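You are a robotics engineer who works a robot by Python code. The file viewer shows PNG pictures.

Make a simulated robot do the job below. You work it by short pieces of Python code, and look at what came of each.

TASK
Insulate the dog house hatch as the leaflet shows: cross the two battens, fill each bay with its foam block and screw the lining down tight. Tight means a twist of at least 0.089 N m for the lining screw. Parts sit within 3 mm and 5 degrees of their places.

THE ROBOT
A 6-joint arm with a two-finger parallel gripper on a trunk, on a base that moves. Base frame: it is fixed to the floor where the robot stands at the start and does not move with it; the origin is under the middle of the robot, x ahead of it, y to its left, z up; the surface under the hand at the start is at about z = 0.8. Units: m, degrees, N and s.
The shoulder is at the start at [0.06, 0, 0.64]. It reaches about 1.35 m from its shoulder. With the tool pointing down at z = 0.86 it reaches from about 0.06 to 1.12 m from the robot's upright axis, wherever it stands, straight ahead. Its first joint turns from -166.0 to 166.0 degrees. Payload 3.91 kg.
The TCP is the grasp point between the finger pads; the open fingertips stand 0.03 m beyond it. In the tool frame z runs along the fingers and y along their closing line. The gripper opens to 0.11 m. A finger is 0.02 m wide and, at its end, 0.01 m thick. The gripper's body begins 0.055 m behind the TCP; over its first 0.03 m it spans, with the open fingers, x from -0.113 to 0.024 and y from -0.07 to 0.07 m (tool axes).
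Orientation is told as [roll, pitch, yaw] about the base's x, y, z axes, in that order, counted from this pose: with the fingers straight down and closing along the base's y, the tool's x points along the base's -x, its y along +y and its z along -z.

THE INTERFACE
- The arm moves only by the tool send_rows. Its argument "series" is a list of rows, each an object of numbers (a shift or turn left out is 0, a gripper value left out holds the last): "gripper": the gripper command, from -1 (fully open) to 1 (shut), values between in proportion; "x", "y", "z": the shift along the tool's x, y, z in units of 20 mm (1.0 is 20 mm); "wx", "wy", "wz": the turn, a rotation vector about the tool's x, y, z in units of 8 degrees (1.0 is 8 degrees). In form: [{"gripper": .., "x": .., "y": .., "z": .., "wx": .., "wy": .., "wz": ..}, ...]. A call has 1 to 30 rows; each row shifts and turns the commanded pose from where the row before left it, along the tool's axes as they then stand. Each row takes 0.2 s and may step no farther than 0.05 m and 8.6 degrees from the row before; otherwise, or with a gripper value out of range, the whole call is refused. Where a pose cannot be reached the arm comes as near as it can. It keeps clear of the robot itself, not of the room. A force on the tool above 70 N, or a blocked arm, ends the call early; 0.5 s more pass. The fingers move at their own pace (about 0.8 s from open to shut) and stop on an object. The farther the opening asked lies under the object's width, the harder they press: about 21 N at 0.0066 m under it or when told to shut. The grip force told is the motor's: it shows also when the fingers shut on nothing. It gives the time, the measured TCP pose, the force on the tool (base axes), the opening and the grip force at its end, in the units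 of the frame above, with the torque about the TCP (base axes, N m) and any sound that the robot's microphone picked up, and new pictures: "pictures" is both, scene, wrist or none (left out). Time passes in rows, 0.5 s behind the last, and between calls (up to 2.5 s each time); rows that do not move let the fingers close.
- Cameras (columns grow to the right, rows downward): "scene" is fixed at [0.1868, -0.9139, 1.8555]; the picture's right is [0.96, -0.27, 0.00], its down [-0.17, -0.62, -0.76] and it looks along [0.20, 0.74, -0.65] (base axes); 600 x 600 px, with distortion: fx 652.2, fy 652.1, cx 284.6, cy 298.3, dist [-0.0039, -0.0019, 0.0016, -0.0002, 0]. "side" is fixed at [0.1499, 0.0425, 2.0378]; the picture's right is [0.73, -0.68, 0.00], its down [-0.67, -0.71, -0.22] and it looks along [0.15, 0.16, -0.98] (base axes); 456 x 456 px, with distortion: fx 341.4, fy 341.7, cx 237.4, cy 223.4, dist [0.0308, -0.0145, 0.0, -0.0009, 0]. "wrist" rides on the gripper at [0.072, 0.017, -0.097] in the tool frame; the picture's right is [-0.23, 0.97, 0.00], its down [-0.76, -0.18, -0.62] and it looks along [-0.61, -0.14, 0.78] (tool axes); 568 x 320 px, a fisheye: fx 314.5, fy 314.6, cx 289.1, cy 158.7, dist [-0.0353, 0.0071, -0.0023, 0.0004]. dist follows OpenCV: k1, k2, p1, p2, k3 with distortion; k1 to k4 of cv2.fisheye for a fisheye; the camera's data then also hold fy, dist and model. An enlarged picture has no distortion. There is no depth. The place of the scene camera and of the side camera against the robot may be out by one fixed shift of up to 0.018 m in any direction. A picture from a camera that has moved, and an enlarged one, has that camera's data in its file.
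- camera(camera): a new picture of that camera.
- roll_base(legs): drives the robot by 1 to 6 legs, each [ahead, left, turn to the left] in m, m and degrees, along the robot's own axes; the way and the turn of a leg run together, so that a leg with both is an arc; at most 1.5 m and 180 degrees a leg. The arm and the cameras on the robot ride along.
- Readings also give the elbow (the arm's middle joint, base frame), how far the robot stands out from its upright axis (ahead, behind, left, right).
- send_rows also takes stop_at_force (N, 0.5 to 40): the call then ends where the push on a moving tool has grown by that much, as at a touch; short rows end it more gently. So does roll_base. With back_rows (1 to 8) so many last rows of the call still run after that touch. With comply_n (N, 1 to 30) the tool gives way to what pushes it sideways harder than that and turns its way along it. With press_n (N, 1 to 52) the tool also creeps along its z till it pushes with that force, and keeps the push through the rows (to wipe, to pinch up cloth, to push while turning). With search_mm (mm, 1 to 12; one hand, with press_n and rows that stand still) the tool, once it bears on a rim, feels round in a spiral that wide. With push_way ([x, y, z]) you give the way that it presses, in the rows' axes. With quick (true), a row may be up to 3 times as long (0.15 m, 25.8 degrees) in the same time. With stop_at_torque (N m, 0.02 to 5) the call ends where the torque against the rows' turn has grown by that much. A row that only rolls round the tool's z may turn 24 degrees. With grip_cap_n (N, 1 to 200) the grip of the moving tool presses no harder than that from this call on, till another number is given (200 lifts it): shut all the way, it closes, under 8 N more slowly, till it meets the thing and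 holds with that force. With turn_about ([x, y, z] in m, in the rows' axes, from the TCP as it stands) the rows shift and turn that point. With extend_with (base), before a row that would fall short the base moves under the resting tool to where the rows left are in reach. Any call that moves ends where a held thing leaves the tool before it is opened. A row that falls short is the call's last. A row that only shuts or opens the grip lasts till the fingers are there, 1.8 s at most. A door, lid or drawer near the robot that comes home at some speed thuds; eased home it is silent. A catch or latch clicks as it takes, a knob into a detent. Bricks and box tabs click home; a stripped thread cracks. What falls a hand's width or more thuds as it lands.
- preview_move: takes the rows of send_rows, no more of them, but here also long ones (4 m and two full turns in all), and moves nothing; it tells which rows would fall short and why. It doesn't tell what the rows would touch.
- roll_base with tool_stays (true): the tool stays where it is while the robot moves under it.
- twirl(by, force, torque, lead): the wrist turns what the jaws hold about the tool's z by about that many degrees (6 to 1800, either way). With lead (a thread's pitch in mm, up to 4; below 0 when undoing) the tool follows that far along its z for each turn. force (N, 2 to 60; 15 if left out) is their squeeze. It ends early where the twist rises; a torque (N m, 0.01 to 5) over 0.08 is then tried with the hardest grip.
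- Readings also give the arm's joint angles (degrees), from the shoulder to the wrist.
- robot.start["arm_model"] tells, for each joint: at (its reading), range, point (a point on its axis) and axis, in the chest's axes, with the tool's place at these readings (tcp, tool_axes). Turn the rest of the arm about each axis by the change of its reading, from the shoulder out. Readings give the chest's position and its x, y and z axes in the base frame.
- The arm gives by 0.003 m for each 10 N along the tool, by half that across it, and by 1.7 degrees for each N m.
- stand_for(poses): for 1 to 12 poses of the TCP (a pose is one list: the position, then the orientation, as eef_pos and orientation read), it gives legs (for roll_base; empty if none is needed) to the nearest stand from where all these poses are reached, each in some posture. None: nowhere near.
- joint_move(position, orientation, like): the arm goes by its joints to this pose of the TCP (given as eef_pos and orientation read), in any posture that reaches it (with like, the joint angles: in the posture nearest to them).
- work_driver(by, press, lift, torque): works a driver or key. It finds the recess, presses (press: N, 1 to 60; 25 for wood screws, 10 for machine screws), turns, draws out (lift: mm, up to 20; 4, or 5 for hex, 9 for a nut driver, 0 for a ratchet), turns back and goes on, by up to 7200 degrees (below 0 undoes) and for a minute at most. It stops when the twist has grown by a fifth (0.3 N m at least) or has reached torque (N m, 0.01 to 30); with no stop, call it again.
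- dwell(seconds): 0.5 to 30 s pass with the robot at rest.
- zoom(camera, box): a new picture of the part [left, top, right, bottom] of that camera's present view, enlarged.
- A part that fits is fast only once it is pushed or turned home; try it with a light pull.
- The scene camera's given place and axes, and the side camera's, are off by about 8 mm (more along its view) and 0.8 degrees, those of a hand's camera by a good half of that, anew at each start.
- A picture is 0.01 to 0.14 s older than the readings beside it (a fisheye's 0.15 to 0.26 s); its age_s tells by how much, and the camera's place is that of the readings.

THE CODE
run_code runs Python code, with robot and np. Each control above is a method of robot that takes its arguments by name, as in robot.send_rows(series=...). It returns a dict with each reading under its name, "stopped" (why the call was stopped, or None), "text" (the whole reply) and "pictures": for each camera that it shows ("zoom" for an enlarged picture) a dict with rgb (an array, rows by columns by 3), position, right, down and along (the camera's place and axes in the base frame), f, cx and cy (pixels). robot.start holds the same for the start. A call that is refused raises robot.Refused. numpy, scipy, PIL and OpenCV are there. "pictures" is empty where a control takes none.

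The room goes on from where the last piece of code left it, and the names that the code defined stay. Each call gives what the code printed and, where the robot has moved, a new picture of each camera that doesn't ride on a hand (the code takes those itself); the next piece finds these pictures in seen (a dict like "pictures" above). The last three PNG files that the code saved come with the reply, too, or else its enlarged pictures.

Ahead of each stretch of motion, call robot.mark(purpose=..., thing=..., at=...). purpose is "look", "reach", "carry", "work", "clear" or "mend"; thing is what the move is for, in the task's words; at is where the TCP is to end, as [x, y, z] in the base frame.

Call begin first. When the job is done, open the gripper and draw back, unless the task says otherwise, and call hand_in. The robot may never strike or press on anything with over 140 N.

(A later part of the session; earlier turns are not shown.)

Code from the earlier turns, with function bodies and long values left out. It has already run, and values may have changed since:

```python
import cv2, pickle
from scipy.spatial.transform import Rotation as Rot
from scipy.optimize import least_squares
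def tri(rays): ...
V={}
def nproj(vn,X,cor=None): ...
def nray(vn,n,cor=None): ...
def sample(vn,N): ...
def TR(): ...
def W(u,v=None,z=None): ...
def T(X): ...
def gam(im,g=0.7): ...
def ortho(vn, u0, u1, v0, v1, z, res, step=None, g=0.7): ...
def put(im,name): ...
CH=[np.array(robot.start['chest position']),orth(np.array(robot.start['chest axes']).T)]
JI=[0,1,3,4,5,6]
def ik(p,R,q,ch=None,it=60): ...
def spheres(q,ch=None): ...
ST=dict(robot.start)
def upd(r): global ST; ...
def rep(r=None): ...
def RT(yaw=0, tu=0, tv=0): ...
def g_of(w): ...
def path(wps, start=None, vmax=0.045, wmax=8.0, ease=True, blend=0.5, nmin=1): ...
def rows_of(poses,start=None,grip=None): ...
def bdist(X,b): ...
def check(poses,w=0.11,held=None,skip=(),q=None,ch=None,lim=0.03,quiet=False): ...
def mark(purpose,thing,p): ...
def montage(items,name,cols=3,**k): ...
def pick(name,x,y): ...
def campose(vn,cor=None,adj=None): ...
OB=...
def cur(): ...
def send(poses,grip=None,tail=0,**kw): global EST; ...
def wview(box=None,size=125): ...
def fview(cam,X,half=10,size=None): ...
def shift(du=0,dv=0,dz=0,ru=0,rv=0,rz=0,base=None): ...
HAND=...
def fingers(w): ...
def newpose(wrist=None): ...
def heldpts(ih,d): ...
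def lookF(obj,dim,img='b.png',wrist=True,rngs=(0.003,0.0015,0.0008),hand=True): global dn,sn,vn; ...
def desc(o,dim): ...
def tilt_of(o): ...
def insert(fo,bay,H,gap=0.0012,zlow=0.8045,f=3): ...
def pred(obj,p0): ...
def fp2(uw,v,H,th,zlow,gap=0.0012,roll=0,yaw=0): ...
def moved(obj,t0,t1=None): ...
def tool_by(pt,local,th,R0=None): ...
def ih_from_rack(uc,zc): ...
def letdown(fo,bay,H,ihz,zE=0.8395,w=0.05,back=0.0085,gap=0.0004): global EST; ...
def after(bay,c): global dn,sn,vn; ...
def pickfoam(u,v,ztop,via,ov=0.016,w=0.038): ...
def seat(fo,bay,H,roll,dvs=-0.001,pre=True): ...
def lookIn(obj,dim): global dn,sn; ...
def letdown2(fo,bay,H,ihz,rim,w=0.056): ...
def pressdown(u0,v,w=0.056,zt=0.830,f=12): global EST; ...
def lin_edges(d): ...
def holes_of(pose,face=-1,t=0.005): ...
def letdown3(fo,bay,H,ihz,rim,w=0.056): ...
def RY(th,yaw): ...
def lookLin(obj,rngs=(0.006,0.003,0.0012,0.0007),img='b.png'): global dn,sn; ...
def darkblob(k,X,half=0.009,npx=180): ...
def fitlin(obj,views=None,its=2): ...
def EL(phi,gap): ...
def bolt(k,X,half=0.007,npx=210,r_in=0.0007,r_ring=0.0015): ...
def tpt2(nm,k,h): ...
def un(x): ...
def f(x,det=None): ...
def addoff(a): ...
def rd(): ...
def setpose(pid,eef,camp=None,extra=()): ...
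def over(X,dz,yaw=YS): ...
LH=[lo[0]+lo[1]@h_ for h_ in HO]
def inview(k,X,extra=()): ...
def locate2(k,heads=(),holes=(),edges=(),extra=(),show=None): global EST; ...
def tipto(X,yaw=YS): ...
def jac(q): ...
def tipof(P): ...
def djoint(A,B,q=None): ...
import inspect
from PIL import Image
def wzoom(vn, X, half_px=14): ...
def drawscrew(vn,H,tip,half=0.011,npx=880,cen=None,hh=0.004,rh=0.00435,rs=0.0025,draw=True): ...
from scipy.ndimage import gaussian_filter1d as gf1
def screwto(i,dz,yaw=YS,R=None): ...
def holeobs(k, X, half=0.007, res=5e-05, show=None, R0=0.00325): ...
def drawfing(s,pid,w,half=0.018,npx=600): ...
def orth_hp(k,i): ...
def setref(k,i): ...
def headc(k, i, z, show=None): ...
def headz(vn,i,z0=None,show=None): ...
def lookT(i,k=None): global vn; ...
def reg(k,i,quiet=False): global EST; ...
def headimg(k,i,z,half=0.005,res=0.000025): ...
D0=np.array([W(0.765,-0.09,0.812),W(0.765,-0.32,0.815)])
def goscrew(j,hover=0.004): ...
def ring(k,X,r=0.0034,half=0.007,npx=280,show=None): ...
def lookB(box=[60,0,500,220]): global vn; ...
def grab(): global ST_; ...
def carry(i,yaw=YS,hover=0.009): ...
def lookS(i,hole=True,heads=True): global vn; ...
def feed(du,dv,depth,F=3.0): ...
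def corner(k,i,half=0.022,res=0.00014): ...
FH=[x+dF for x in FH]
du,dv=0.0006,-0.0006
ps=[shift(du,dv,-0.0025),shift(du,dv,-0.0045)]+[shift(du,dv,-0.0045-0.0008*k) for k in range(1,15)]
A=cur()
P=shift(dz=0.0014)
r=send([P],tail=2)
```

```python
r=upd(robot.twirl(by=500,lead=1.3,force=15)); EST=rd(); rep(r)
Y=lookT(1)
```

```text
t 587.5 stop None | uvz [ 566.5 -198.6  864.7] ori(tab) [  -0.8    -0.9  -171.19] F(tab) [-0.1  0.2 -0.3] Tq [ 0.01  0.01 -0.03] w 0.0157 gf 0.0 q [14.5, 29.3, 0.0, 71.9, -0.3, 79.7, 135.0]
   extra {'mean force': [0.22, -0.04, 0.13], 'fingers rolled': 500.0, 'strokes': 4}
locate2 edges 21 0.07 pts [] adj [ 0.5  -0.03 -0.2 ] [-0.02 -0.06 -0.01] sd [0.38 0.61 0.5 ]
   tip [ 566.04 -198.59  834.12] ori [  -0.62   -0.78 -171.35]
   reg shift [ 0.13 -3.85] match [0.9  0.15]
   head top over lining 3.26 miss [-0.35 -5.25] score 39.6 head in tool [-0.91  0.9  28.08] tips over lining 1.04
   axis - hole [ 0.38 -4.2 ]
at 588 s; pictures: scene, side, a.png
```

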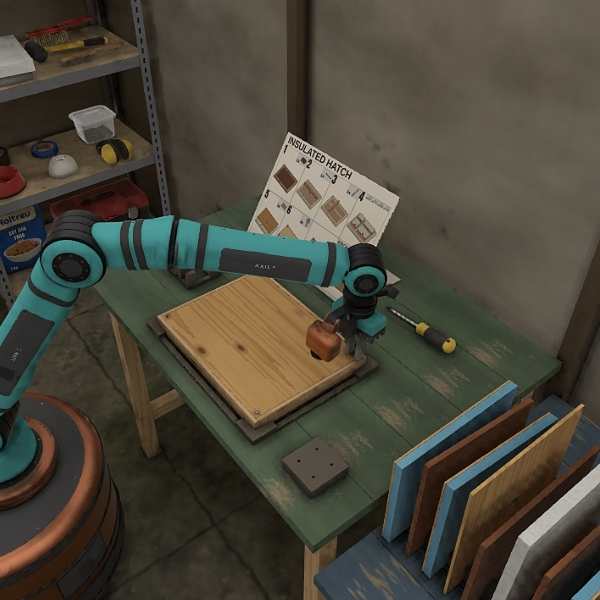

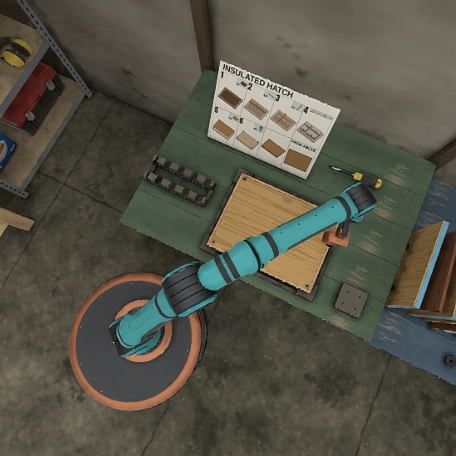

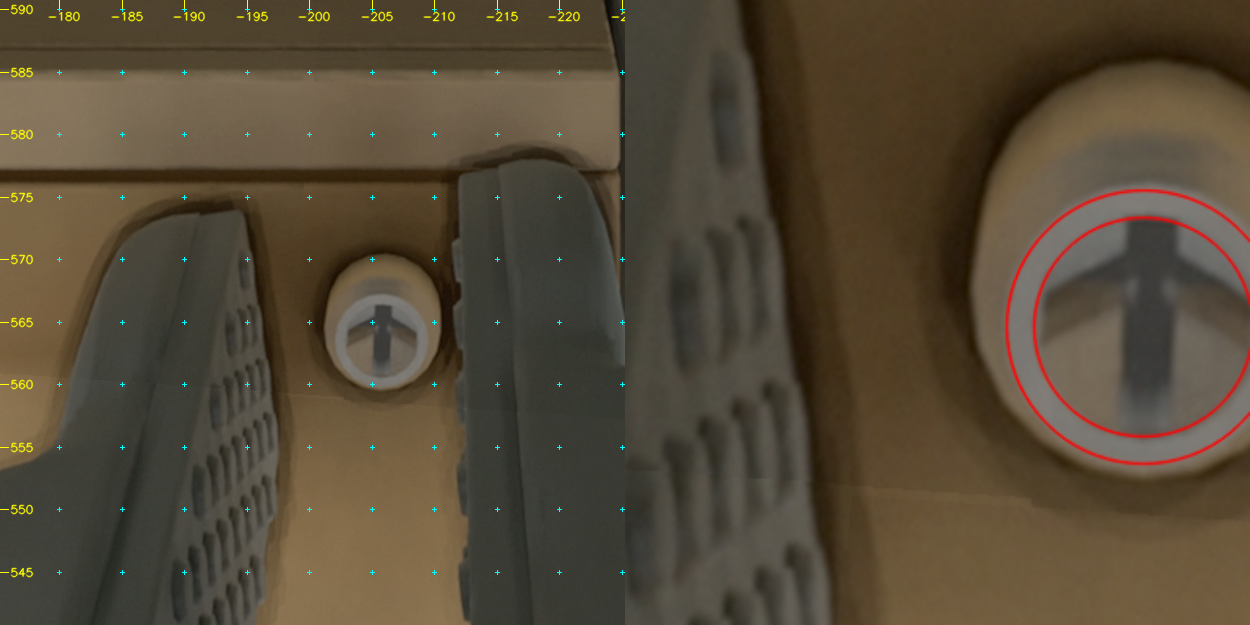

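```python
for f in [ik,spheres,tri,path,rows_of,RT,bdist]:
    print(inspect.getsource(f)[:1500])
print({k:(np.round(v.min(0)*1e3),np.round(v.max(0)*1e3)) for k,v in HAND.items()})
print(robot.start['arm_model'])
print(CH, ST['robot x, y, heading'])
```

```text
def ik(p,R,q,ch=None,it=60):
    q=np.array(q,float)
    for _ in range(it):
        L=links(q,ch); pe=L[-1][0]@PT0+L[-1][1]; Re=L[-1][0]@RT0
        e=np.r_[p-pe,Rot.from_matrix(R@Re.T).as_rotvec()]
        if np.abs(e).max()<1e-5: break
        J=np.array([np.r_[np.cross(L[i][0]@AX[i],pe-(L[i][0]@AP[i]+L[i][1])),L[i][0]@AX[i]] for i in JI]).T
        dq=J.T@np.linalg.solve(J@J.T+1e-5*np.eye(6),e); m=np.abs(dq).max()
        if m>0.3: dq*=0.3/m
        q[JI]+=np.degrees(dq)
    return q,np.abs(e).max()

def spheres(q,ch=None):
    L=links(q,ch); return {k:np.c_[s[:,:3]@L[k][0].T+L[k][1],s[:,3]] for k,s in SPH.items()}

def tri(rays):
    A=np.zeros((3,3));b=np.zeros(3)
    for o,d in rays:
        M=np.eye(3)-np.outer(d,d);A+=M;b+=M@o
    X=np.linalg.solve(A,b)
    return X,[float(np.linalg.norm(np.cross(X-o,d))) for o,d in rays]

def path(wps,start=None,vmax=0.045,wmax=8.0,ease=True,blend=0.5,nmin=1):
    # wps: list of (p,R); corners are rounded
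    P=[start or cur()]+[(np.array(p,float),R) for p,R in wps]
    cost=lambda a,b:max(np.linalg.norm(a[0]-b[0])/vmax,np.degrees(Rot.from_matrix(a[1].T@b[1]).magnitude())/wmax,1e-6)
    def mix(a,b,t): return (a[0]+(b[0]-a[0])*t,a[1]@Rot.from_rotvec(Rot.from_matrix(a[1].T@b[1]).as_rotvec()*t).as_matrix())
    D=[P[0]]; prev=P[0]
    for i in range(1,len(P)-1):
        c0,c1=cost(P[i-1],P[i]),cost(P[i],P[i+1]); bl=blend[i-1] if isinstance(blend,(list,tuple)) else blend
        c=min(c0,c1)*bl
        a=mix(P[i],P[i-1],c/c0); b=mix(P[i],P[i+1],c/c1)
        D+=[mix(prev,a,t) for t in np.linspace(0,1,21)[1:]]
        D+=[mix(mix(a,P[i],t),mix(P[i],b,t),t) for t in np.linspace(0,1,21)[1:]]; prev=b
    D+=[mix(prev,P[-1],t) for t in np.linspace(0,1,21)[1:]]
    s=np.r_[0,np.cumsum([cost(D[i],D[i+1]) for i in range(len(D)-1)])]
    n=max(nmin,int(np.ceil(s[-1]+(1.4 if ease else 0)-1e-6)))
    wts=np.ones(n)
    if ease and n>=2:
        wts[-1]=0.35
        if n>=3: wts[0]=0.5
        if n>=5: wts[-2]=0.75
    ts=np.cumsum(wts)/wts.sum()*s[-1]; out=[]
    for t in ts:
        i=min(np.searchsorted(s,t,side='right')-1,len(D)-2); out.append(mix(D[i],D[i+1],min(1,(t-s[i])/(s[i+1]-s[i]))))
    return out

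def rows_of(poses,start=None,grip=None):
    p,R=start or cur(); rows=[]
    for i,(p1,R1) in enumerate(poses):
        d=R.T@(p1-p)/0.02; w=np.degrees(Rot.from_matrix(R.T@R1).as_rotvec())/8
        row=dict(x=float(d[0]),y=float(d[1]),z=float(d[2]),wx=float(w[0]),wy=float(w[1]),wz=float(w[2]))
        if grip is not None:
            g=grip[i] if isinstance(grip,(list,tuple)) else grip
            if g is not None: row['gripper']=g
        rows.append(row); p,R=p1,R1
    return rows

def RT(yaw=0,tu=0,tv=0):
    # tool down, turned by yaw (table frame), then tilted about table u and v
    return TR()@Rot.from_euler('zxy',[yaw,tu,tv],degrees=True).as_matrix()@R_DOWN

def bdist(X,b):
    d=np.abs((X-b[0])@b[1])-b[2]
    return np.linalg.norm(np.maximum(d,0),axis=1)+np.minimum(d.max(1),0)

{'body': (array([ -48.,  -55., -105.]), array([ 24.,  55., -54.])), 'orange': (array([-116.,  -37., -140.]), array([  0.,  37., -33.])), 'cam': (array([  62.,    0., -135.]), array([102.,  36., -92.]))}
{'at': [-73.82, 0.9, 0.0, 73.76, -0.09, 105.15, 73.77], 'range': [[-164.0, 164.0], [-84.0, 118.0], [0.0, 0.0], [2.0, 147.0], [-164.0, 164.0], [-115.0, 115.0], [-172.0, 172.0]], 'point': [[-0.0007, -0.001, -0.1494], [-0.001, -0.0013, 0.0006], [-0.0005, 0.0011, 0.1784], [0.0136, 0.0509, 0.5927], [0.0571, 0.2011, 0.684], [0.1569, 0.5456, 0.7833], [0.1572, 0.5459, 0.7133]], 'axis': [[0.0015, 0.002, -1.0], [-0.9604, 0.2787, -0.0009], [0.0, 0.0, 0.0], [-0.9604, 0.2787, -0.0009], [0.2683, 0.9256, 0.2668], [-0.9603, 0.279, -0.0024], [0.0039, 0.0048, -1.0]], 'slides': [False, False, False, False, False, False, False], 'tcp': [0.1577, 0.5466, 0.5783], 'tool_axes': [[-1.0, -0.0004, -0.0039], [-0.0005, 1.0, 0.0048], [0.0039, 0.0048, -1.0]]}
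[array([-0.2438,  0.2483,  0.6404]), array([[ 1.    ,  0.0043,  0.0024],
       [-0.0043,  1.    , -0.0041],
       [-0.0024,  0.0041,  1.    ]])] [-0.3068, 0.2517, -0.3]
at 588 s; pictures: none, as the robot has not moved
```

```python
a=fview('scene',D0,14,size=100); b=fview('side',D0,10,size=76)
tipg=W(0.753,-0.108,0.805); 
montage([(a,tipg),(a,W(0.762,-0.21,0.812)),(a,W(0.769,-0.29,0.816)),(b,tipg),(b,W(0.762,-0.21,0.812)),(b,W(0.769,-0.29,0.816))],'a.png',cols=3,half=0.028,npx=420)
```

```text
at 588 s; pictures: a.png
```

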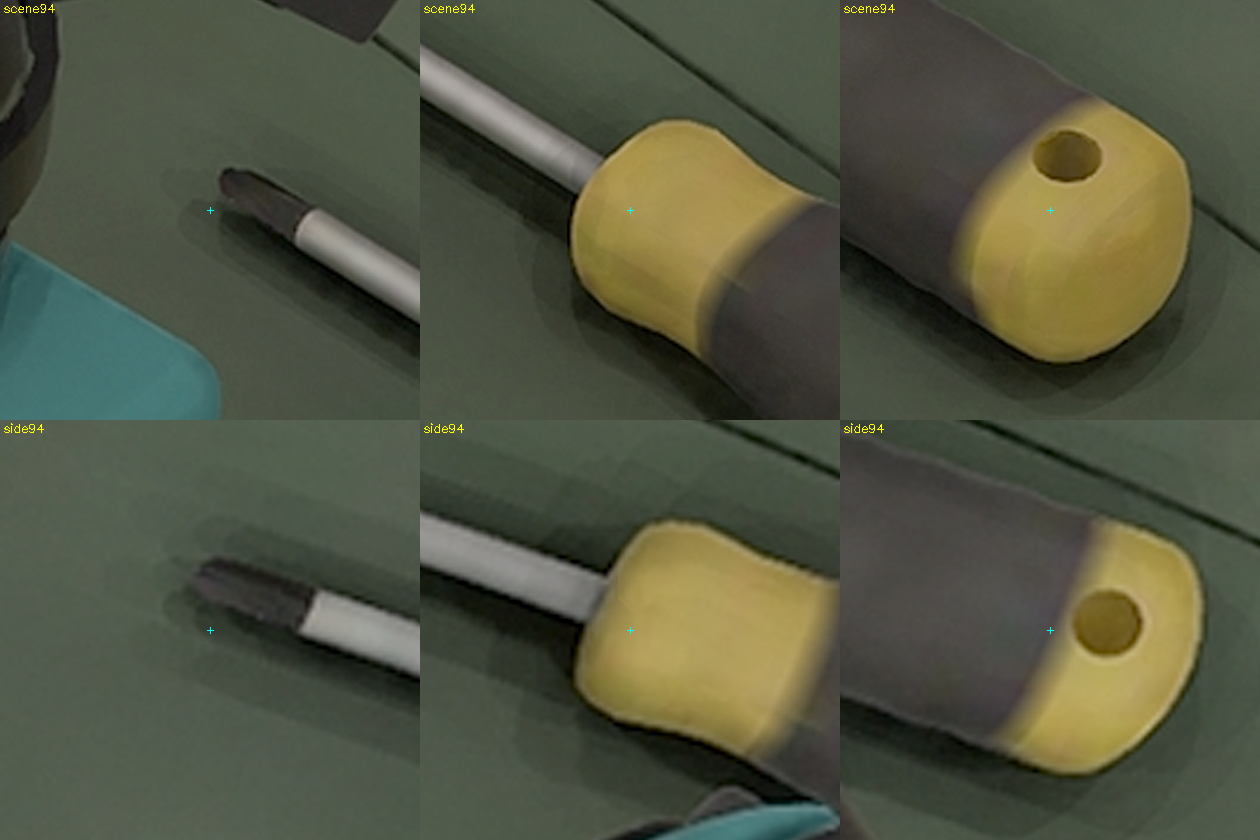

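```python
def tp(name,*pts):
    rays=[nray(*pick(name,x,y)[:2]) for x,y in pts]; X,e=tri(rays); print(np.round(T(X)*1e3,1),np.round(np.array(e)*1e3,2)); return X
tipD=tp('a.png',(222,175),(193,572))
bnd=tp('a.png',(306,226),(309,612))
hole=tp('a.png',(1067,156),(1108,623))
# planes through the shaft's centre line and the handle's outline
def plane(name,p1,p2):
    o,d1=nray(*pick(name,*p1)[:2]); _,d2=nray(*pick(name,*p2)[:2]); n=np.cross(d1,d2); n/=np.linalg.norm(n); return n,n@o
n1,c1=plane('a.png',(306,226),(590,175)); n2,c2=plane('a.png',(309,612),(598,598))
ax=np.cross(n1,n2); ax/=np.linalg.norm(ax); ax*=np.sign(T(ax)[1]); print('axis dir',np.round(T(ax),4))
for v in (-0.105,-0.2,-0.26,-0.31):
    X=np.linalg.solve(np.array([n1,n2,TR()[:,1]]),[c1,c2,v]); print(np.round(T(X)*1e3,1))
```

```text
[ 760.2 -102.9  803.8] [0.01 0.01]
[ 760.4 -118.8  805.9] [0.22 0.22]
[ 765.8 -293.1  830.4] [0.17 0.17]
axis dir [-0.0552  0.9973 -0.0491]
[ 760.3 -105.   804.2]
[ 765.6 -200.   808.8]
[ 768.9 -260.   811.8]
[ 771.7 -310.   814.2]
at 588 s; pictures: none, as the robot has not moved
```

```python
def strip(vn,tip,ax,s0=-0.01,s1=0.215,half=0.026,res=0.0002,g=0.7):
    # picture along the driver: columns = distance from the tip, rows = across, in the plane through the axis that faces the camera
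    C=campose(vn)[0]; ss=np.arange(s0,s1,res); ts=np.arange(-half,half,res)+res/2
    e=np.cross(ax,tip-C); e/=np.linalg.norm(e)
    X=tip-ss[None,:,None]*ax+ts[:,None,None]*e
    return gam(sample(vn,nproj(vn,X)),g),e,ss,ts
def showstrips(vs,tip,ax,name,**k):
    ims=[]
    for v in vs:
        im,e,ss,ts=strip(v,tip,ax,**k); im=im.copy(); m=im.shape[0]//2; res=ss[1]-ss[0]
        for s in np.arange(0,ss[-1],0.01):
            x=int(round((s-ss[0])/res))
            for t in (-0.015,-0.01,-0.005,0,0.005,0.01,0.015):
                if abs(t)<ts[-1]: cv2.circle(im,(x,int(round(m+t/res))),1,(255,0,0) if t==0 else (0,255,255),-1)
            cv2.putText(im,'%d'%round(s*1e3),(x-10,12),0,0.35,(255,255,0),1)
        ims.append(im)
    put(np.vstack(ims),name)
tipD=W(0.7602,-0.1029,0.8040); axD=ax.copy()
showstrips([a,b],tipD,axD,'a.png')
```

```text
at 588 s; pictures: a.png
```

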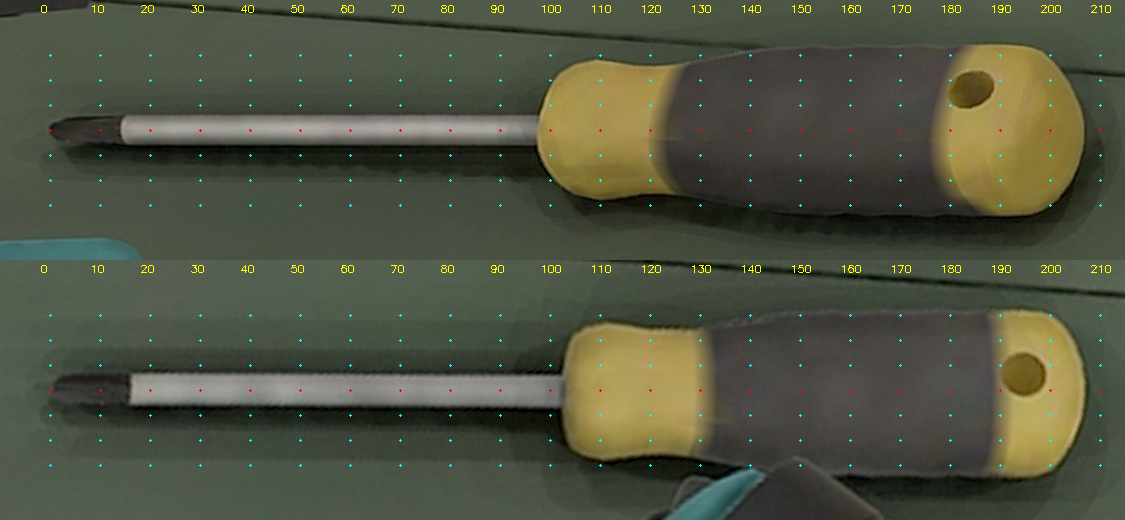

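```python
def fitaxis(vs,tip,ax,stations,prof,rng=0.003,show=False,thr=0.05):
    # shift and turn the axis so that the outlines lie evenly about it in every view
    tip=tip.copy(); ax=ax.copy()
    for it in range(3):
        e1=np.cross(ax,[0.3,0.5,0.81]); e1/=np.linalg.norm(e1); e2=np.cross(ax,e1); A_=[];b_=[];info=[]
        for v in vs:
            im,e,ss,ts=strip(v,tip,ax,res=0.0001,g=1); L=cv2.GaussianBlur(np.log(im.astype(np.float32)+12),(0,0),sigmaX=12,sigmaY=1.5); G=np.linalg.norm(np.gradient(L,axis=0),axis=2)
            for s in stations:
                c=int(np.argmin(np.abs(ss-s))); r=prof(s); best=(0,0,0)
                for dr in np.arange(-0.0005,0.00051,0.0001):
                    off=np.arange(-rng,rng,0.0001); sc=np.sqrt(np.interp(off+r+dr,ts,G[:,c])*np.interp(off-r-dr,ts,G[:,c])); j=np.argmax(sc)
                    if sc[j]>best[0]: best=(sc[j],off[j],dr)
                if best[0]>thr: A_.append([e@e1,e@e2,-s*e@e1,-s*e@e2]); b_.append(best[1]); info.append((v,s))
        A_=np.array(A_); b_=np.array(b_)
        so=least_squares(lambda x:np.r_[(A_@x-b_)/0.00015,x[:2]/0.01,x[2:]/0.05],np.zeros(4),loss='cauchy',x_scale=[1e-3,1e-3,1e-2,1e-2]); x=so.x
        tip=tip+x[0]*e1+x[1]*e2; ax=ax+x[2]*e1+x[3]*e2; ax/=np.linalg.norm(ax); rng=max(rng/2,0.001)
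    res_=np.abs(A_@x-b_); print('fitaxis n',{v:sum(1 for i in info if i[0]==v) for v in vs},'med',np.round(np.median(res_)*1e3,2),'tip',np.round(T(tip)*1e3,2),'dir',np.round(T(ax),4))
    return tip,ax
PR=lambda s:np.interp(s,[0,0.005,0.1,0.1029,0.103,0.11,0.122,0.135,0.15,0.195,0.207],[0.0008,0.003,0.003,0.003,0.009,0.0138,0.0127,0.0148,0.0168,0.0169,0.005])
STN=list(np.arange(0.02,0.095,0.008))+[0.11,0.115,0.12,0.155,0.165,0.175,0.185,0.192]
tipD,axD=fitaxis([a,b],tipD,axD,STN,PR,thr=0.02)
for s in (0.11,0.158,0.19): print(s,np.round(T(tipD-s*axD)*1e3,1),round(PR(s)*1e3,1))
# table height near the driver: the plank gap seen from both cameras
for v0 in (-0.15,-0.33):
  out=[]
  for k in (a,b):
    im=ortho(k,0.78,0.81,v0-0.008,v0+0.008,0.798,0.0001,g=1).astype(float).mean((1,2)); out.append(0.81-np.argmin(gf1(im,2))*0.0001); C=T(campose(k)[0]); out.append((0.797-C[0])/(C[2]-0.798))
  print('gap u',np.round(np.array(out[::2])*1e3,2),'table z',round(798+(out[0]-out[2])/(out[1]-out[3])*1e3,2))
```

```text
fitaxis n {'scene94': 18, 'side94': 18} med 0.0 tip [ 760.76 -102.9   803.45] dir [-0.0443  0.9972 -0.0596]
0.11 [ 765.6 -212.6  810. ] 13.8
0.158 [ 767.8 -260.5  812.9] 16.8
0.19 [ 769.2 -292.4  814.8] 16.9
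gap u [801.5 801.7] table z 797.48
gap u [801.7 801.9] table z 797.48
at 588 s; pictures: none, as the robot has not moved
```

```python
TH=50.0; SG=0.158
def graspD(th=TH,clear=0.003):
    d=axD; up=np.array([0,0,1.])-d*d[2]; up/=np.linalg.norm(up); t=np.radians(th)
    z=d*np.cos(t)-up*np.sin(t); x=-d*np.sin(t)-up*np.cos(t); R=np.c_[x,np.cross(z,x),z]
    G=tipD-SG*d
    low=(fingers(0.034)@R.T)[:,2].min()           # lowest finger point relative to the TCP
    k=(0.7975+clear-low-G[2])/(-z[2])             # how far beyond the TCP the axis crosses z
    return (G-k*z,R),k
PG,kz=graspD(); print('TCP',np.round(T(PG[0])*1e3,1),'axis crosses z at',round(kz*1e3,1))
DT=PG[1].T@(tipD-PG[0]); DA=PG[1].T@axD; print(np.round(DT*1e3,1),np.round(DA,3))
def drvpts(DT,DA):
    e1=np.cross(DA,[0,1,0]); e1/=np.linalg.norm(e1); e2=np.cross(DA,e1)
    return np.array([DT-s*DA+PR(s)*(np.cos(a_)*e1+np.sin(a_)*e2) for s in np.arange(0,0.208,0.009) for a_ in np.arange(0,6.28,0.785)])
def drvpose(X,phi,DT_=None,DA_=None):
    # driver upright with its tip at X; the hand points towards the table heading phi
    DT_=DT if DT_ is None else DT_; DA_=DA if DA_ is None else DA_
    f=np.array([0,0,1.])-DA_*DA_[2]; f/=np.linalg.norm(f); A_=np.c_[DA_,f,np.cross(DA_,f)]
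    d=np.array([0,0,-1.]); g=TR()@np.array([np.cos(np.radians(phi)),np.sin(np.radians(phi)),0]); R=np.c_[d,g,np.cross(d,g)]@A_.T
    return np.asarray(X)-R@DT_,R
def chest_at(u,v,hd=-0.3):
    Rz=Rot.from_euler('z',hd+0.3,degrees=True).as_matrix(); B=W(u,v,0); return [B+Rz@np.array([0.063,-0.0034,0.6404]),Rz@CH[1]]
def clearance(P,q,ch,w=0.034,held=None,skip=()):
    p,R=P; parts={k:(T(v@R.T+p),0) for k,v in HAND.items()}
    for k,s in spheres(q,ch).items(): parts['L%d'%k]=(T(s[:,:3]),s[:,3])
    return min(((bdist(X,b_)-r).min(),k,o) for k,(X,r) in parts.items() for o,b_ in OB.items() if o not in skip)
print(np.round(T(np.r_[ST['robot x, y, heading'][:2],0]),3))
for (u,v) in [(-0.12,0.2),(-0.12,0.1),(-0.12,0.0),(-0.12,-0.1),(-0.18,0.05),(-0.18,-0.05)]:
    ch=chest_at(u,v); 
    for q0 in ([30,30,0,70,-40,80,100],[30,30,0,70,40,80,100],[30,30,0,70,40,80,-100],[30,30,0,70,-40,80,-100]):
        q,e=ik(*PG,q0,ch,it=200)
        if e<1e-4: c=clearance(PG,q,ch,skip=('driver',)); print((u,v),np.round(q),round(c[0]*1e3),c[1:]); break
    else: print((u,v),'no')
```

```text
TCP [ 768.3 -273.6  830.5] axis crosses z at 22.0
[-121.    -0.   123.6] [-0.766 -0.     0.643]
[-0.193  0.347  0.   ]
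(-0.12, 0.2) [ 12.  47.   0.  50.  29. 105. 236.] 46 ('cam', 'table')
(-0.12, 0.1) [  7.  40.   0.  62.  30.  98. 237.] 46 ('cam', 'table')
(-0.12, 0.0) [  2.  35.   0.  71.  32.  92. 240.] 46 ('cam', 'table')
(-0.12, -0.1) [ -4.  31.   0.  77.  34.  87. 243.] 46 ('cam', 'table')
(-0.18, 0.05) [  3.  44.   0.  56.  32.  98. 242.] 46 ('cam', 'table')
(-0.18, -0.05) [ -2.  39.   0.  64.  33.  92. 245.] 46 ('cam', 'table')
at 588 s; pictures: none, as the robot has not moved
```

```python
HT=[np.r_[FH[i][:2],LH[i][2]+0.004] for i in range(4)]
for (u,v) in [(-0.13,0.10),(-0.15,0.05)]:
    ch=chest_at(u,v); qg,e=ik(*PG,[7,40,0,62,30,98,-120],ch,it=200); print((u,v),'grasp',np.round(qg))
    for i in (1,0,2,3):
        q=qg.copy(); q[4]=-40; out=[]
        for phi in (-90,-60,-40,-60,-90,-120,-140):
            P=drvpose(HT[i],phi); q,e=ik(*P,q,ch,it=200); c=clearance(P,q,ch,skip=('driver',))
            out.append((phi,np.round(q[JI]).astype(int).tolist(),round(c[0]*1e3),c[1]+'-'+c[2],'OK' if e<1e-4 else 'FAIL'))
        print(' screw',i)
        for o in out[2:]: print('    ',o)
```

```text
(-0.13, 0.1) grasp [   7.   41.    0.   61.   31.   98. -122.]
 screw 1
     (-40, [-4, -5, 110, -34, 32, -135], 109, 'orange-frame', 'OK')
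     (-60, [-10, -2, 107, -50, 49, -107], 109, 'orange-frame', 'OK')
     (-90, [-13, 6, 98, -52, 75, -85], 109, 'orange-frame', 'OK')
     (-120, [-12, 14, 87, -47, 98, -68], 86, 'orange-leaflet', 'OK')
     (-140, [-10, 20, 80, -40, 111, -56], 81, 'orange-leaflet', 'OK')
 screw 0
     (-40, [-44, -4, 109, -52, 59, -96], 92, 'orange-rack', 'OK')
     (-60, [-45, 2, 103, -52, 76, -83], 92, 'orange-rack', 'OK')
     (-90, [-44, 10, 93, -46, 98, -65], 94, 'orange-rack', 'OK')
     (-120, [-40, 17, 83, -35, 117, -47], 83, 'orange-leaflet', 'OK')
     (-140, [-37, 21, 78, -24, 126, -31], 50, 'orange-leaflet', 'OK')
 screw 2
     (-40, [-61, -27, 127, -51, 76, -89], 141, 'orange-frame', 'OK')
     (-60, [-62, -21, 123, -49, 89, -74], 141, 'orange-frame', 'OK')
     (-90, [-57, -12, 117, -41, 106, -55], 115, 'orange-rack', 'OK')
     (-120, [-49, -6, 111, -28, 117, -36], 94, 'orange-rack', 'OK')
     (-140, [-43, -3, 108, -17, 123, -21], 95, 'orange-rack', 'OK')
 screw 3
     (-40, [11, -30, 129, -11, 32, -166], 119, 'orange-frame', 'OK')
     (-60, [0, -27, 127, -42, 45, -122], 109, 'orange-frame', 'OK')
     (-90, [-8, -19, 122, -52, 71, -89], 109, 'orange-frame', 'OK')
     (-120, [-7, -10, 115, -48, 92, -69], 109, 'orange-frame', 'OK')
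     (-140, [-5, -5, 110, -42, 104, -57], 109, 'orange-frame', 'OK')
(-0.15, 0.05) grasp [   4.   40.    0.   62.   32.   96. -120.]
 screw 1
     (-40, [-10, -5, 109, -39, 35, -127], 109, 'orange-frame', 'OK')
     (-60, [-15, -1, 106, -51, 53, -103], 109, 'orange-frame', 'OK')
     (-90, [-18, 7, 96, -52, 78, -82], 109, 'orange-frame', 'OK')
     (-120, [-16, 16, 85, -46, 101, -65], 86, 'orange-leaflet', 'OK')
     (-140, [-14, 21, 78, -39, 114, -53], 81, 'orange-leaflet', 'OK')
 screw 0
     (-40, [-47, 0, 105, -52, 62, -94], 92, 'orange-rack', 'OK')
     (-60, [-49, 5, 99, -52, 79, -81], 92, 'orange-rack', 'OK')
     (-90, [-47, 14, 88, -45, 101, -64], 94, 'orange-rack', 'OK')
     (-120, [-43, 21, 78, -34, 120, -45], 83, 'orange-leaflet', 'OK')
     (-140, [-40, 24, 73, -22, 128, -29], 50, 'orange-leaflet', 'OK')
 screw 2
     (-40, [-66, -22, 124, -51, 78, -85], 141, 'orange-frame', 'OK')
     (-60, [-65, -16, 119, -48, 91, -71], 141, 'orange-frame', 'OK')
     (-90, [-60, -8, 113, -39, 107, -53], 115, 'orange-rack', 'OK')
     (-120, [-53, -2, 107, -25, 119, -32], 94, 'orange-rack', 'OK')
     (-140, [-47, 0, 105, -14, 124, -17], 95, 'orange-rack', 'OK')
 screw 3
     (-40, [0, -31, 129, -24, 35, -148], 119, 'orange-frame', 'OK')
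     (-60, [-9, -27, 127, -46, 52, -112], 109, 'orange-frame', 'OK')
     (-90, [-15, -18, 121, -52, 77, -84], 109, 'orange-frame', 'OK')
     (-120, [-14, -9, 114, -46, 97, -65], 109, 'orange-frame', 'OK')
     (-140, [-10, -4, 109, -39, 107, -52], 109, 'orange-frame', 'OK')
at 588 s; pictures: none, as the robot has not moved
```

```python
EST=rd()
p0=cur()[0]; t0=T(p0)
P1=shift(dz=0.02); P2=(W(t0[0]+0.03,t0[1]-0.01,0.955),RT(-60))
ps=path([P1,P2],vmax=0.03,wmax=8.4,blend=0.7)
q=check(ps,0.06,lim=0.05)
mark('clear','lining screw',P2[0])
r=send(ps,grip=[None]+[g_of(0.062)]*(len(ps)-1))
dB=W(-0.13,0.10,0)-np.r_[ST['robot x, y, heading'][:2],0]; hd=np.radians(ST['robot x, y, heading'][2]); leg=Rot.from_euler('z',-hd).apply(dB); print(leg)
for f_ in np.linspace(0,1,5):
    uv=T(np.r_[ST['robot x, y, heading'][:2],0]+dB*f_); ch=chest_at(uv[0],uv[1]); q,e=ik(*cur(),q,ch); print(np.round(q),clearance(cur(),q,ch))
```

```text
16 rows; q end [14. 32.  0. 58. -0. 90. 24.] min [14. 29.  0. 58. -1. 81. 24.] max [ 14.  32.   0.  71.  -0.  90. 135.] maxstep 8.0
  near: {'fing-table': (49, 0), 'fing-frame': (15, 0), 'fing-jig': (36, 0)}
t 591.4 stop None | uvz [ 596.8 -206.9  959.1] ori(tab) [ -0.1    0.   -59.79] F(tab) [-0.1  1.   0.4] Tq [-0.02 -0.02 -0.04] w 0.062 gf 0.2 q [13.8, 32.1, 0.0, 57.6, -0.3, 90.1, 24.2]
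   extra {"joints allow a turn about the tool's z of": [140.0, -190.0]}
[ 0.1502 -0.2058  0.    ]
[14. 32.  0. 58. -0. 90. 24.] (np.float64(0.1676422206518211), 'orange', 'driver')
[11. 26.  0. 67. -0. 86. 27.] (np.float64(0.1676422206518211), 'orange', 'driver')
[ 8. 21.  0. 75. -0. 84. 30.] (np.float64(0.1676422206518211), 'orange', 'driver')
[ 4. 17.  0. 81. -0. 82. 34.] (np.float64(0.1676422206518211), 'orange', 'driver')
[ 1. 13.  0. 86. -0. 80. 38.] (np.float64(0.1676422206518211), 'orange', 'driver')
at 591 s; pictures: scene, side
```

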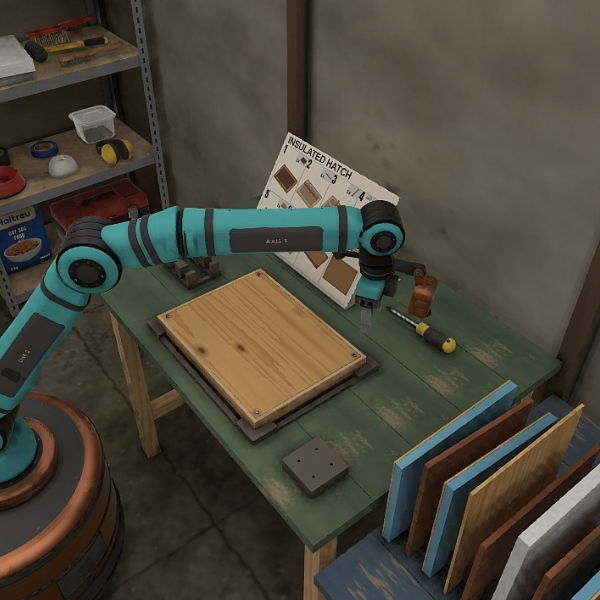

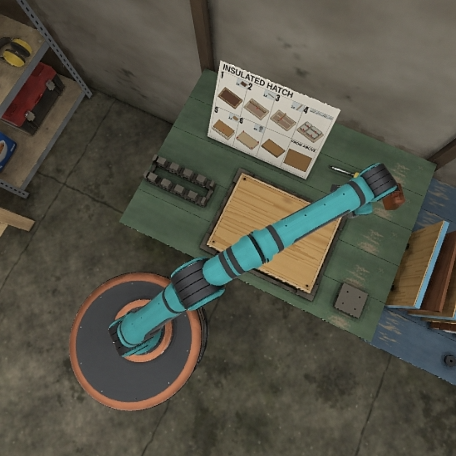

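```python
newpose()
s_pre=fview('scene',np.array(LH),16); d_pre=fview('side',np.array(LH),10)
put(np.vstack([np.hstack([corner(k,i) for i in range(4)]) for k in (s_pre,d_pre)]),'a.png')
mark('reach','screwdriver',PG[0])
r=upd(robot.roll_base(legs=[[float(leg[0]),float(leg[1]),0.0]],tool_stays=True)); EST=rd(); rep(r); print(r['robot x, y, heading'],np.round(T(np.r_[r['robot x, y, heading'][:2],0]),3))
```

```text
t 597.4 stop None | uvz [ 597.3 -206.8  958.6] ori(tab) [ -0.1    0.   -59.79] F(tab) [-0.1  0.2 -0.4] Tq [-0.04 -0.01  0.02] w 0.062 gf 0.0 q [1.1, 12.7, 0.0, 86.4, -0.1, 80.7, 37.0]
[-0.1558, 0.0483, -0.1] [-0.127  0.102  0.   ]
at 597 s; pictures: scene, side, a.png
```

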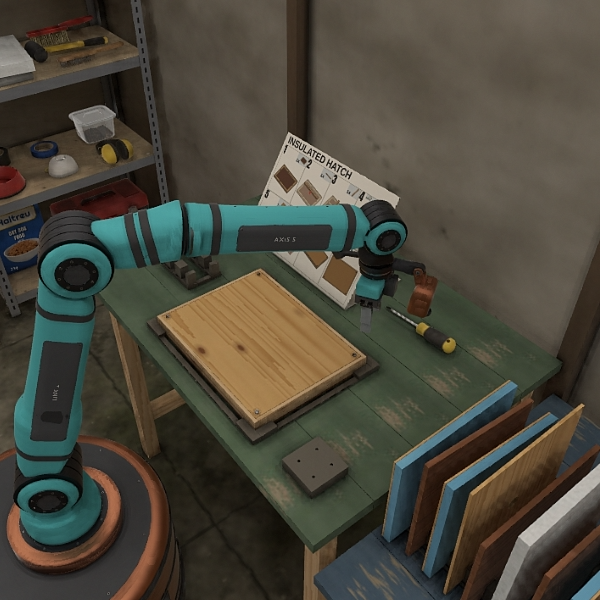

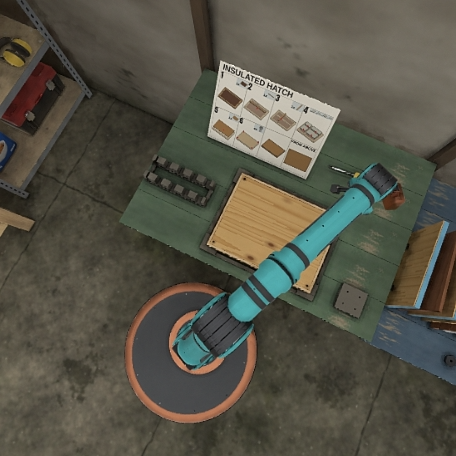

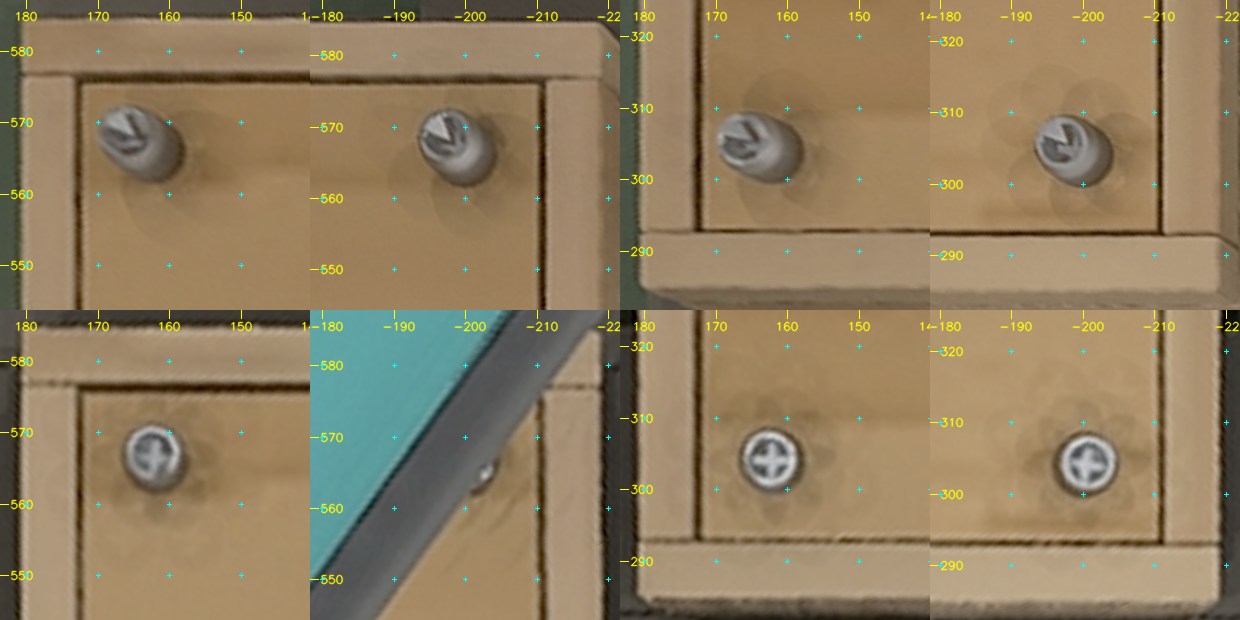

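```python
PG,kz=graspD(clear=0.002); print(np.round(T(PG[0])*1e3,1),kz)
zG=PG[1][:,2]
Ppre=(PG[0]-0.045*zG,PG[1]); Ppre2=(PG[0]-0.085*zG+[0,0,0.01],PG[1])
ps=path([Ppre2,Ppre],vmax=0.022,wmax=8.4,blend=0.9)
q=check(ps,0.062,lim=0.08)
print([np.round(T(p[0])*1e3).tolist() for p in ps[-6:]])
pv=robot.preview_move(series=rows_of(ps)); print(pv['text'][:500])
```

```text
[ 768.3 -272.8  829.5] 0.02077487582383555
21 rows; q end [   9.   42.    0.   55.   31.  103. -121.] min [   1.   13.    0.   51.    1.   74. -121.] max [ 10.  42.   0.  86.  32. 105.  33.] maxstep 10.0
  near: {'fing-driver': (7, 20), 'cam-panels': (26, 17), 'L5-panels': (44, 19), 'L3-panels': (52, 19), 'fing-table': (38, 20), 'body-driver': (73, 20)}
[[743.0, -305.0, 916.0], [753.0, -312.0, 913.0], [762.0, -315.0, 906.0], [769.0, -311.0, 887.0], [770.0, -303.0, 872.0], [769.0, -300.0, 866.0]]
every row is in reach
at 597 s; pictures: scene, side
```

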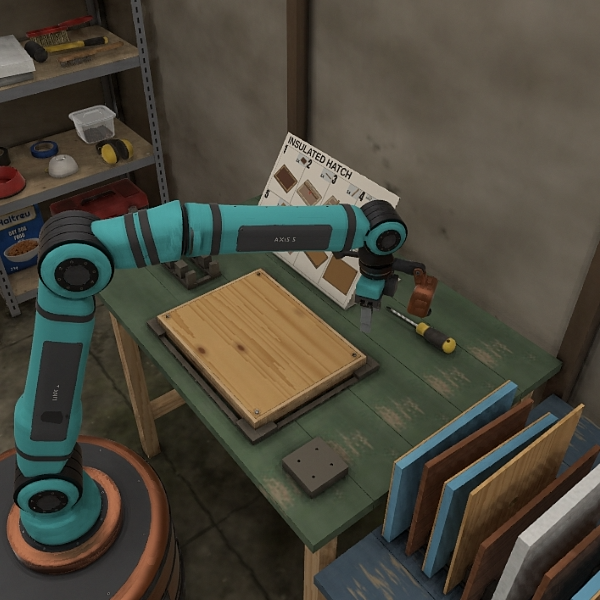

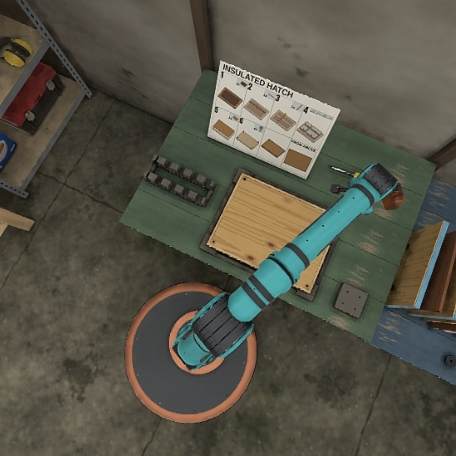

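```python
Ppre=(PG[0]+[0,0,0.038],PG[1]); Ppre2=(PG[0]+[0,0,0.085],PG[1])
ps=path([Ppre2,Ppre],vmax=0.02,wmax=8.4,blend=0.7)
q=check(ps,0.062,lim=0.08)
r=send(ps,tail=2)
vn=wview([100,0,470,230],110)
p_=V[vn]['tiles'][-1]; Image.fromarray(p_['rgb']).resize((1136,640),Image.LANCZOS).save('c.png')
showstrips([vn],tipD,axD,'a.png')
```

```text
22 rows; q end [   7.   40.    0.   58.   31.  101. -121.] min [   1.   13.    0.   56.    1.   74. -121.] max [  8.  40.   0.  87.  32. 103.  33.] maxstep 9.0
  near: {'fing-driver': (9, 21), 'cam-panels': (66, 20), 'fing-table': (39, 21), 'L5-panels': (69, 21), 'body-driver': (64, 21), 'L3-panels': (77, 21)}
t 602.2 stop None | uvz [ 770.5 -272.2  868.9] ori(tab) [  0.1  -36.8   92.31] F(tab) [-0.5  0.4  0.2] Tq [ 0.01  0.03 -0.03] w 0.062 gf 0.1 q [7.3, 39.8, 0.0, 57.7, 31.4, 101.5, -120.3]
   extra {'mean force': [-0.1, 0.04, -0.58], "joints allow a turn about the tool's z of": [280.0, -40.0]}
at 602 s; pictures: scene, side, c.png, a.png
```

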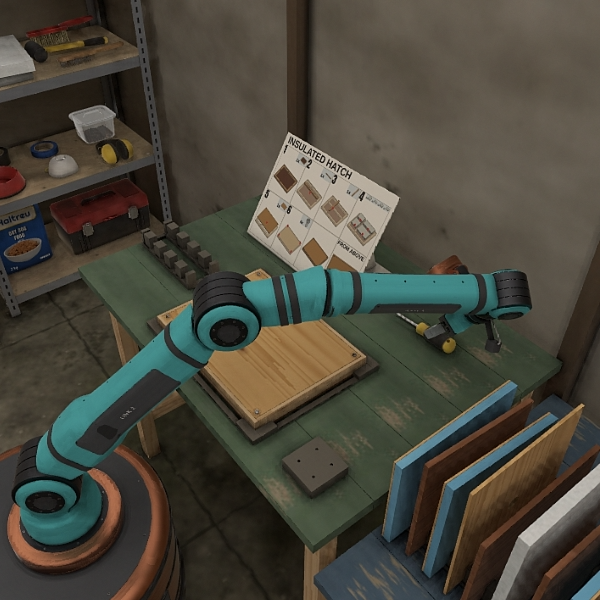

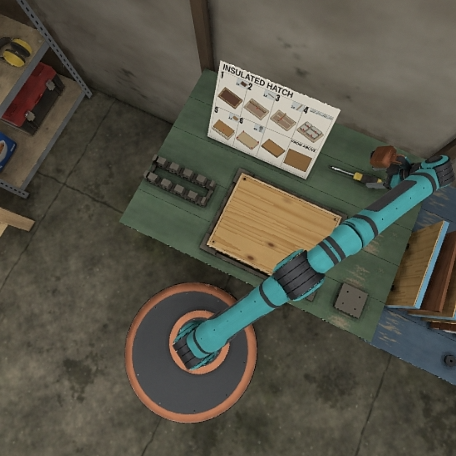

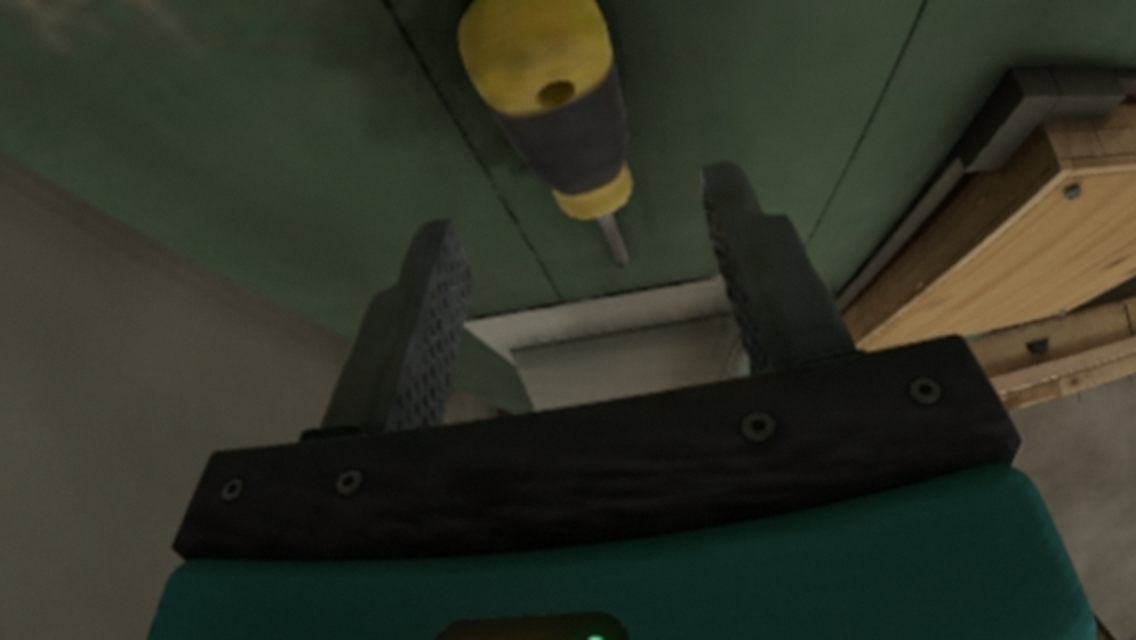

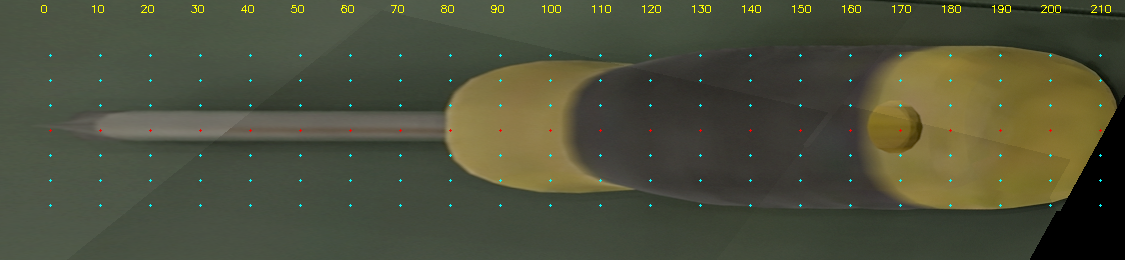

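```python
EST=(cur()[0]+TR()@np.array([-0.0008,0,0]),cur()[1])
Pa=(PG[0]+[0,0,0.008],PG[1])
ps=path([Pa],vmax=0.005,ease=False)+path([PG],start=Pa,vmax=0.002,ease=False)
r=send(ps,stop_at_force=4,tail=0)
vn=wview([100,0,470,230],110); s=fview('scene',D0,14,size=100); b=fview('side',D0,10,size=76)
p_=V[vn]['tiles'][-1]; Image.fromarray(p_['rgb']).resize((1136,640),Image.LANCZOS).save('c.png')
showstrips([vn,s,b],tipD,axD,'a.png',half=0.036)
p,R=cur(); print('axis in tool',np.round(R.T@(tipD-SG*axD-p)*1e3,1),np.round(R.T@axD,3))
```

```text
t 604.7 stop None | uvz [ 768.4 -272.8  830.6] ori(tab) [ -0.3  -36.5   93.01] F(tab) [-0.9  0.4 -0.2] Tq [0.01 0.02 0.  ] w 0.062 gf 0.1 q [7.3, 40.1, 0.0, 61.1, 30.8, 98.3, -122.9]
   extra {"joints allow a turn about the tool's z of": [290.0, -50.0]}
axis in tool [-0.7 -0.1 20.7] [-0.767 -0.003  0.641]
at 605 s; pictures: scene, side, c.png, a.png
```

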